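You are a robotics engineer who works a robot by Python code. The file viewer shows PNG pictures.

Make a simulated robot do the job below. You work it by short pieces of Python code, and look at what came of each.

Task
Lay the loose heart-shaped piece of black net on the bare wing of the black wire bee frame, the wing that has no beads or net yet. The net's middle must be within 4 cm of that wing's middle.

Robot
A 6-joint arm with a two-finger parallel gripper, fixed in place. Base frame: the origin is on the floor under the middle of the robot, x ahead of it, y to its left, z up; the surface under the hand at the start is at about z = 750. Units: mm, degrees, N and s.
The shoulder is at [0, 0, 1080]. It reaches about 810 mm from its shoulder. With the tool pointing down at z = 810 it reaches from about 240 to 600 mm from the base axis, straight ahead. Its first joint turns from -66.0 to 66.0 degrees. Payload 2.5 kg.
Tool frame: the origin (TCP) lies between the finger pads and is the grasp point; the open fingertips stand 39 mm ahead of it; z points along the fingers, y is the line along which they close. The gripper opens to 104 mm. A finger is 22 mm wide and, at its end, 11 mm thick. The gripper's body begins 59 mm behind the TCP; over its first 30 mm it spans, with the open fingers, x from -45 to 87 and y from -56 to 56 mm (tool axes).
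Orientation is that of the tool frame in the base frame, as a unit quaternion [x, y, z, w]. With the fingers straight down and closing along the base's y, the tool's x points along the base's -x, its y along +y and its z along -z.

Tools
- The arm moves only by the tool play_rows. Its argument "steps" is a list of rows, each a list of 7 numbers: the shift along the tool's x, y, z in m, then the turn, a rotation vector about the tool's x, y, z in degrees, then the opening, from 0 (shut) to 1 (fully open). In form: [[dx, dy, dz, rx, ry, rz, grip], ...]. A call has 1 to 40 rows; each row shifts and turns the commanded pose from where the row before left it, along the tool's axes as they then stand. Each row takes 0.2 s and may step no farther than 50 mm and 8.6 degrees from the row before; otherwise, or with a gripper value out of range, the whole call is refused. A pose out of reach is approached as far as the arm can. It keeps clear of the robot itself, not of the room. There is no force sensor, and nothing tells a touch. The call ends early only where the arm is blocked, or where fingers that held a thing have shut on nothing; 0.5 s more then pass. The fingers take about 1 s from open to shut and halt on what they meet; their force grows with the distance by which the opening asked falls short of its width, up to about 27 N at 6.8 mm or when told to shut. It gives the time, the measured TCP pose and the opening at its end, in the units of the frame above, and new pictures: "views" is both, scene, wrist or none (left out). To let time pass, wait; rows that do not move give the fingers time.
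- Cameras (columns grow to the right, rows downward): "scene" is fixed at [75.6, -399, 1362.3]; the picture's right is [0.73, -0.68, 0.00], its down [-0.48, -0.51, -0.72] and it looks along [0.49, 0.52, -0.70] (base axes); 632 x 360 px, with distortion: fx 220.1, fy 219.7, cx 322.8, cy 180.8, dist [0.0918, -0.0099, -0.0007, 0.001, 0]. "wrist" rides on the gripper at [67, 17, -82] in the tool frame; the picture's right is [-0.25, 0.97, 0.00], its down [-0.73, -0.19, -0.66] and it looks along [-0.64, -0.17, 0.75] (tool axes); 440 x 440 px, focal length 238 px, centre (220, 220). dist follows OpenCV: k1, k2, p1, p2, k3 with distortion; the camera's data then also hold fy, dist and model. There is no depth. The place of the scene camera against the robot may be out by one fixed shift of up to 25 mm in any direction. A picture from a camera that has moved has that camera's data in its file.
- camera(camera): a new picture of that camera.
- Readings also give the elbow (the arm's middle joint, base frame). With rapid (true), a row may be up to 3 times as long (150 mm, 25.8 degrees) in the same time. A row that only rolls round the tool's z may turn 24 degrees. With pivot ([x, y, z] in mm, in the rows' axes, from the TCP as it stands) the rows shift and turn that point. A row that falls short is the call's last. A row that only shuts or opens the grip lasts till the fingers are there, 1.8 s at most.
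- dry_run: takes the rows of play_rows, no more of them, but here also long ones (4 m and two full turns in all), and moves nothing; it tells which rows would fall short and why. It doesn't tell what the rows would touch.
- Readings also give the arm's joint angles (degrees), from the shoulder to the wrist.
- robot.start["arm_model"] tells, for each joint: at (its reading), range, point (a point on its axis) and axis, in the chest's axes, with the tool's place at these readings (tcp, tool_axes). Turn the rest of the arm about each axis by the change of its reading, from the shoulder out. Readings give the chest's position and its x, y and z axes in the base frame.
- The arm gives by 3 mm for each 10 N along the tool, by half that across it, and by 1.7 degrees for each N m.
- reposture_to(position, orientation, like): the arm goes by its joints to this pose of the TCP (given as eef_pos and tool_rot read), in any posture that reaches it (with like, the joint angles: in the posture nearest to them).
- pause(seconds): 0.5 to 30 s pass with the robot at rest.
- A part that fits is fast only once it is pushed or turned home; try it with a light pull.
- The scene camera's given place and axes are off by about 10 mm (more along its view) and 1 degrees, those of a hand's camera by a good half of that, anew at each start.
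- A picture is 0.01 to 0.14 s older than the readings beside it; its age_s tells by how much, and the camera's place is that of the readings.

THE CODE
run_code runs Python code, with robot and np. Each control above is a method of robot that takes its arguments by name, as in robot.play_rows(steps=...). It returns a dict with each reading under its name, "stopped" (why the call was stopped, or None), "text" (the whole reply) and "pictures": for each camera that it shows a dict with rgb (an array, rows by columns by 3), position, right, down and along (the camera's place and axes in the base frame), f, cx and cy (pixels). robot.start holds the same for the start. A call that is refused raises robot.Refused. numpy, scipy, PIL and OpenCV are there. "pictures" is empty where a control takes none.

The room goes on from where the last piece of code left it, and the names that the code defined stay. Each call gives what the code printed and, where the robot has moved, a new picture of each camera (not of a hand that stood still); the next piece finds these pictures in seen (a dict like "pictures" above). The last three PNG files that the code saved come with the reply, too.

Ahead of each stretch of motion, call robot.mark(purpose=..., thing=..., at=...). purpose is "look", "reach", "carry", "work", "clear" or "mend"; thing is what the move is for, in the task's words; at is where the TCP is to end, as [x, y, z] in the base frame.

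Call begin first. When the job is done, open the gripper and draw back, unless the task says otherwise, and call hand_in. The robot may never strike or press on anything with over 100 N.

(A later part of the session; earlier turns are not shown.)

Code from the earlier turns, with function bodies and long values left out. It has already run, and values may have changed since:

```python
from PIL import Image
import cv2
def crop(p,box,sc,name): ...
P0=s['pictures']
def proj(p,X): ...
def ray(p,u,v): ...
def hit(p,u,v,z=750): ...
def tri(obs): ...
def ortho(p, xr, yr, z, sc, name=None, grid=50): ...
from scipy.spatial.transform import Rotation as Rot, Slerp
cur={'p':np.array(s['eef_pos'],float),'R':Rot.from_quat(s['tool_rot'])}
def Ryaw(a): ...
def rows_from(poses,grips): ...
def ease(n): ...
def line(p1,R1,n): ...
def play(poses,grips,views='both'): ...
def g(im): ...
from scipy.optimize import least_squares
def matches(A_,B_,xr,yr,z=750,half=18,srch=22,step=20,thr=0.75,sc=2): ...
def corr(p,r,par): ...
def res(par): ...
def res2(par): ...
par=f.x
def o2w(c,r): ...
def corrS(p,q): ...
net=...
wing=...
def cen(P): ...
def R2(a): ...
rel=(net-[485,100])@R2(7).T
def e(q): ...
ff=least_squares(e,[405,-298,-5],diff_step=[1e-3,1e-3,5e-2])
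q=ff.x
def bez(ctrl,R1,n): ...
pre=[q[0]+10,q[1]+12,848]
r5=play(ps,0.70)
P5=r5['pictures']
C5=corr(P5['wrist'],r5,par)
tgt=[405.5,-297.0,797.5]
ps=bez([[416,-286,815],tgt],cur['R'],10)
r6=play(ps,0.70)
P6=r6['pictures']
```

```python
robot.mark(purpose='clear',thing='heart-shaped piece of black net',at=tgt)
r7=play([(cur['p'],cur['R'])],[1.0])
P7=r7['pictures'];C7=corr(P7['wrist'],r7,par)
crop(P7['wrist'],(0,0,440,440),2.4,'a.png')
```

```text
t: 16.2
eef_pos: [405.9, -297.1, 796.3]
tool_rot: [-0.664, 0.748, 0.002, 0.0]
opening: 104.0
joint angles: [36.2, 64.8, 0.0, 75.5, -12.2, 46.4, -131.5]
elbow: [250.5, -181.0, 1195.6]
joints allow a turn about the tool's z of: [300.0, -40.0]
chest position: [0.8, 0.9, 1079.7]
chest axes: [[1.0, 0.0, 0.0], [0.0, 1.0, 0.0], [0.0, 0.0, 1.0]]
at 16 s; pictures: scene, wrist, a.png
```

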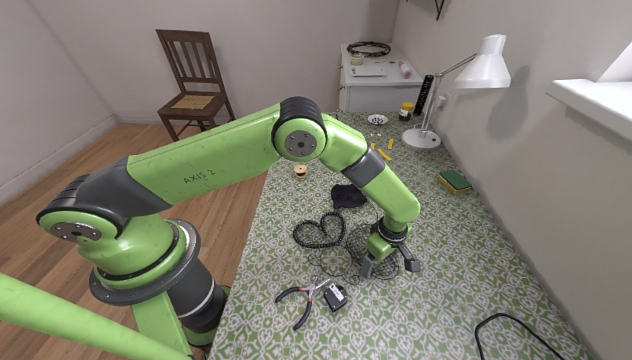

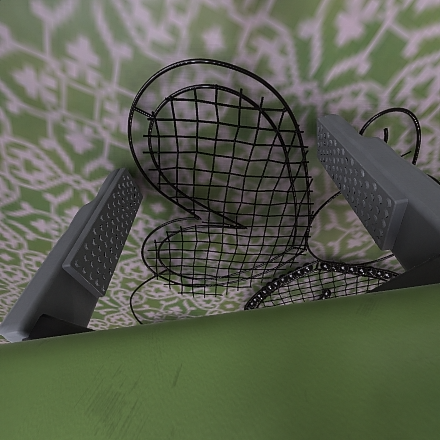

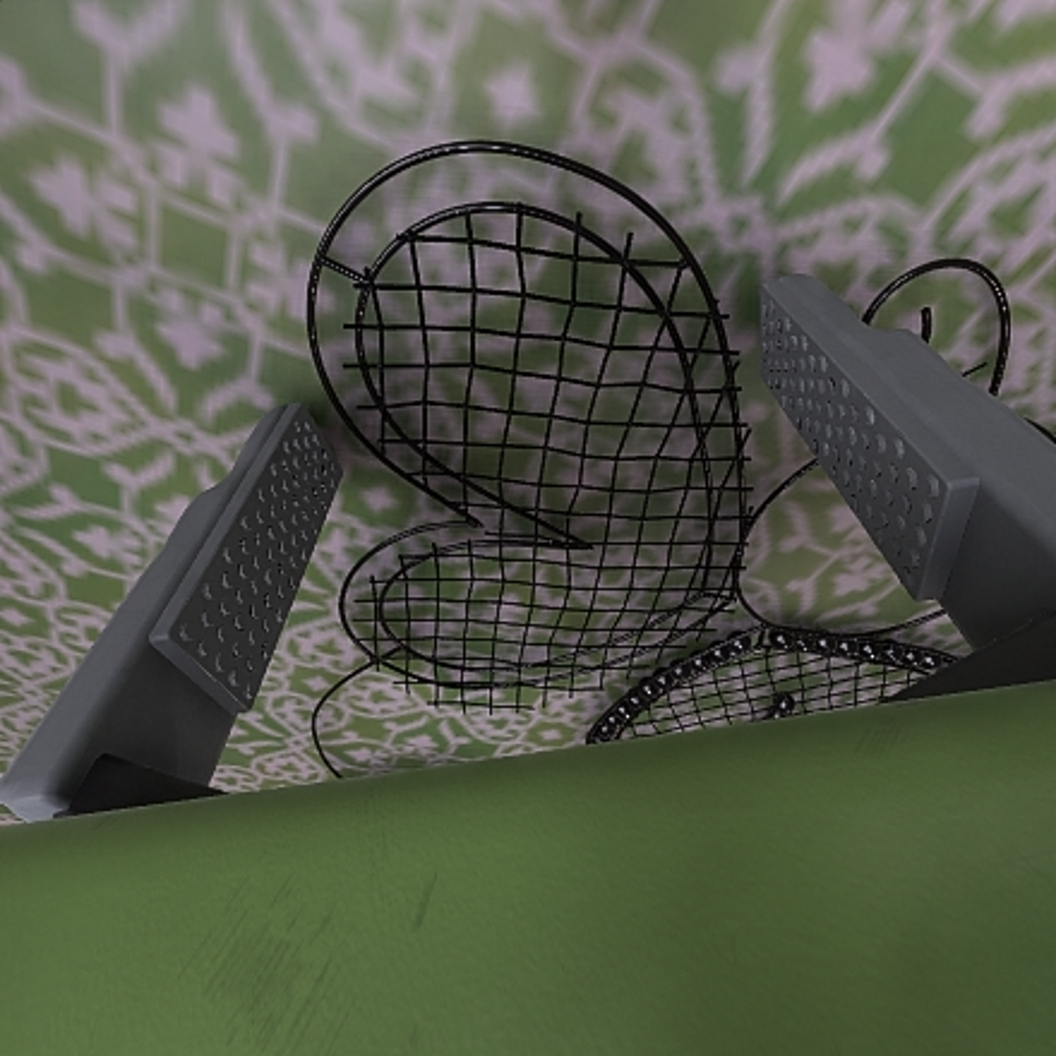

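```python
tgt=[405.5,-297.0,935]
robot.mark(purpose='clear',thing='heart-shaped piece of black net',at=tgt)
r8=play(line(tgt,cur['R'],8),1.0)
P8=r8['pictures'];C8=corr(P8['wrist'],r8,par)
a=ortho(C8,(310,540),(-370,-130),754,4.3,'a.png',grid=20)
Image.fromarray(np.hstack([np.array(P0['scene']['rgb'])[140:335,265:410],np.array(P8['scene']['rgb'])[140:335,265:410]]).astype(np.uint8)).resize((1160,780),Image.BICUBIC).save('b.png')
```

```text
t: 18.2
eef_pos: [406.8, -297.7, 935.2]
tool_rot: [-0.664, 0.748, 0.002, -0.001]
opening: 104.0
joint angles: [36.2, 49.2, 0.0, 75.5, -17.8, 65.1, -137.2]
elbow: [215.9, -160.4, 1277.3]
joints allow a turn about the tool's z of: [310.0, -30.0]
chest position: [0.8, 0.9, 1079.7]
chest axes: [[1.0, 0.0, 0.0], [0.0, 1.0, 0.0], [0.0, 0.0, 1.0]]
at 18 s; pictures: scene, wrist, a.png, b.png
```

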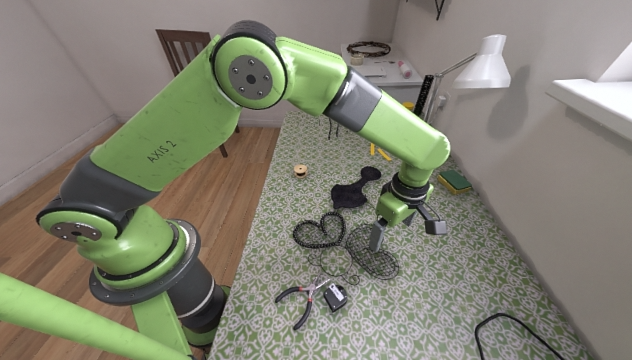

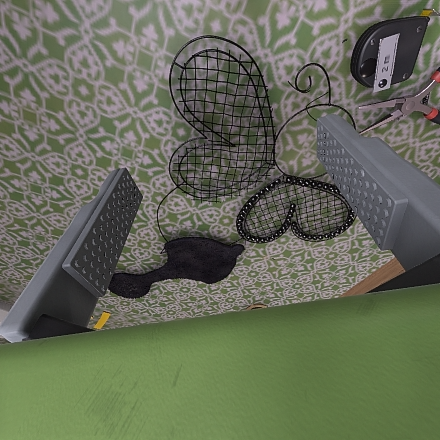

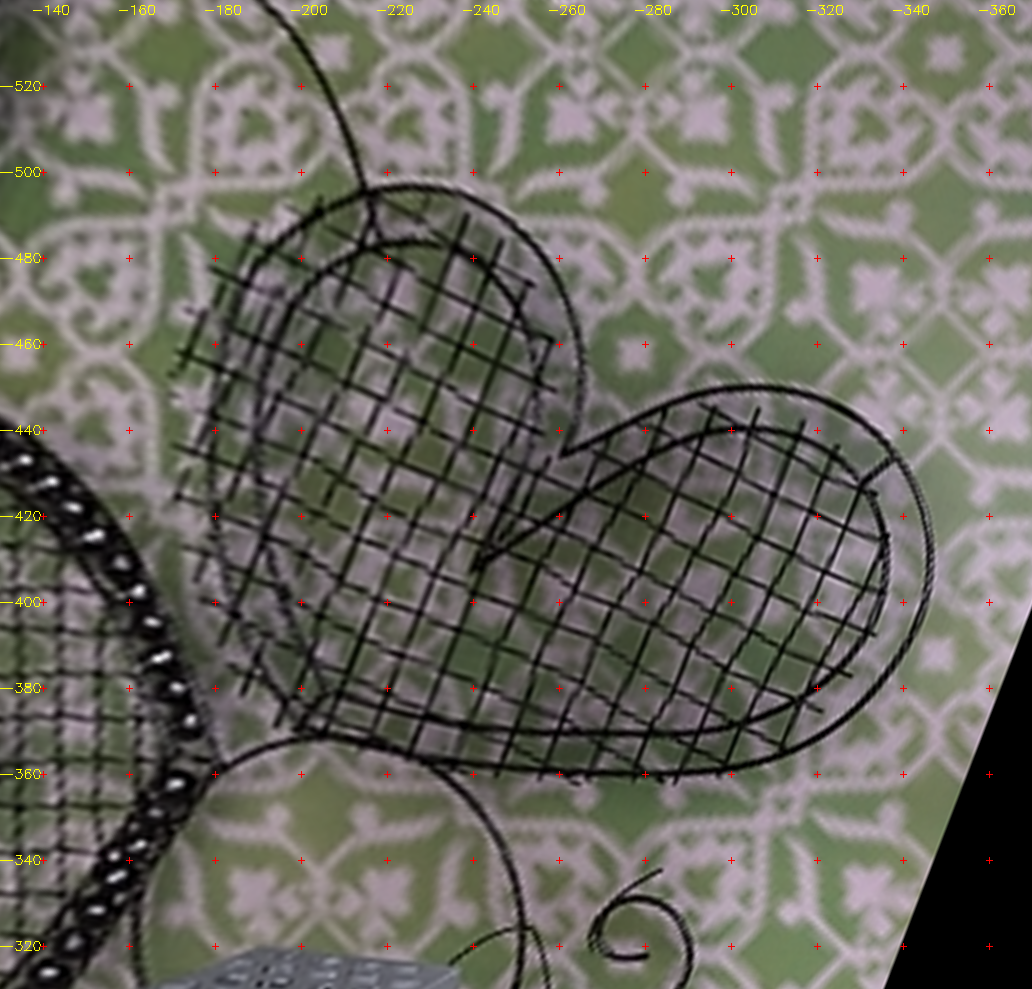

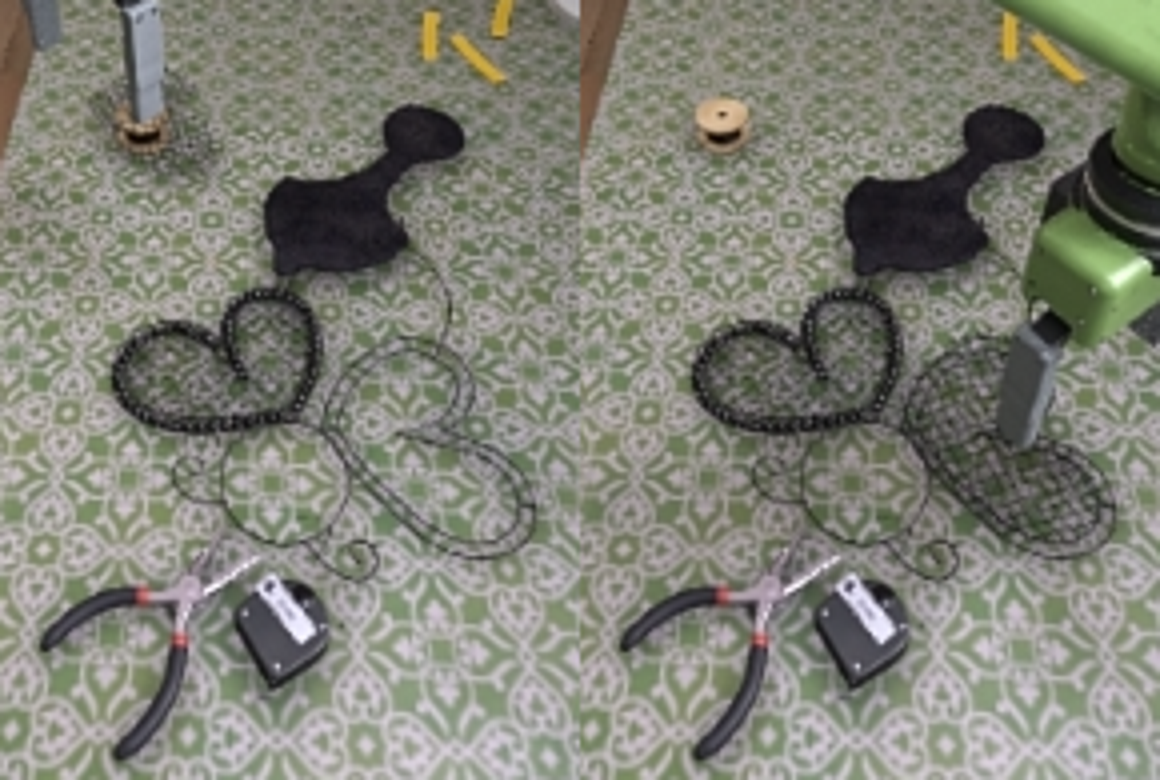

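Request:
hand_in()

```text
Handed in.
```

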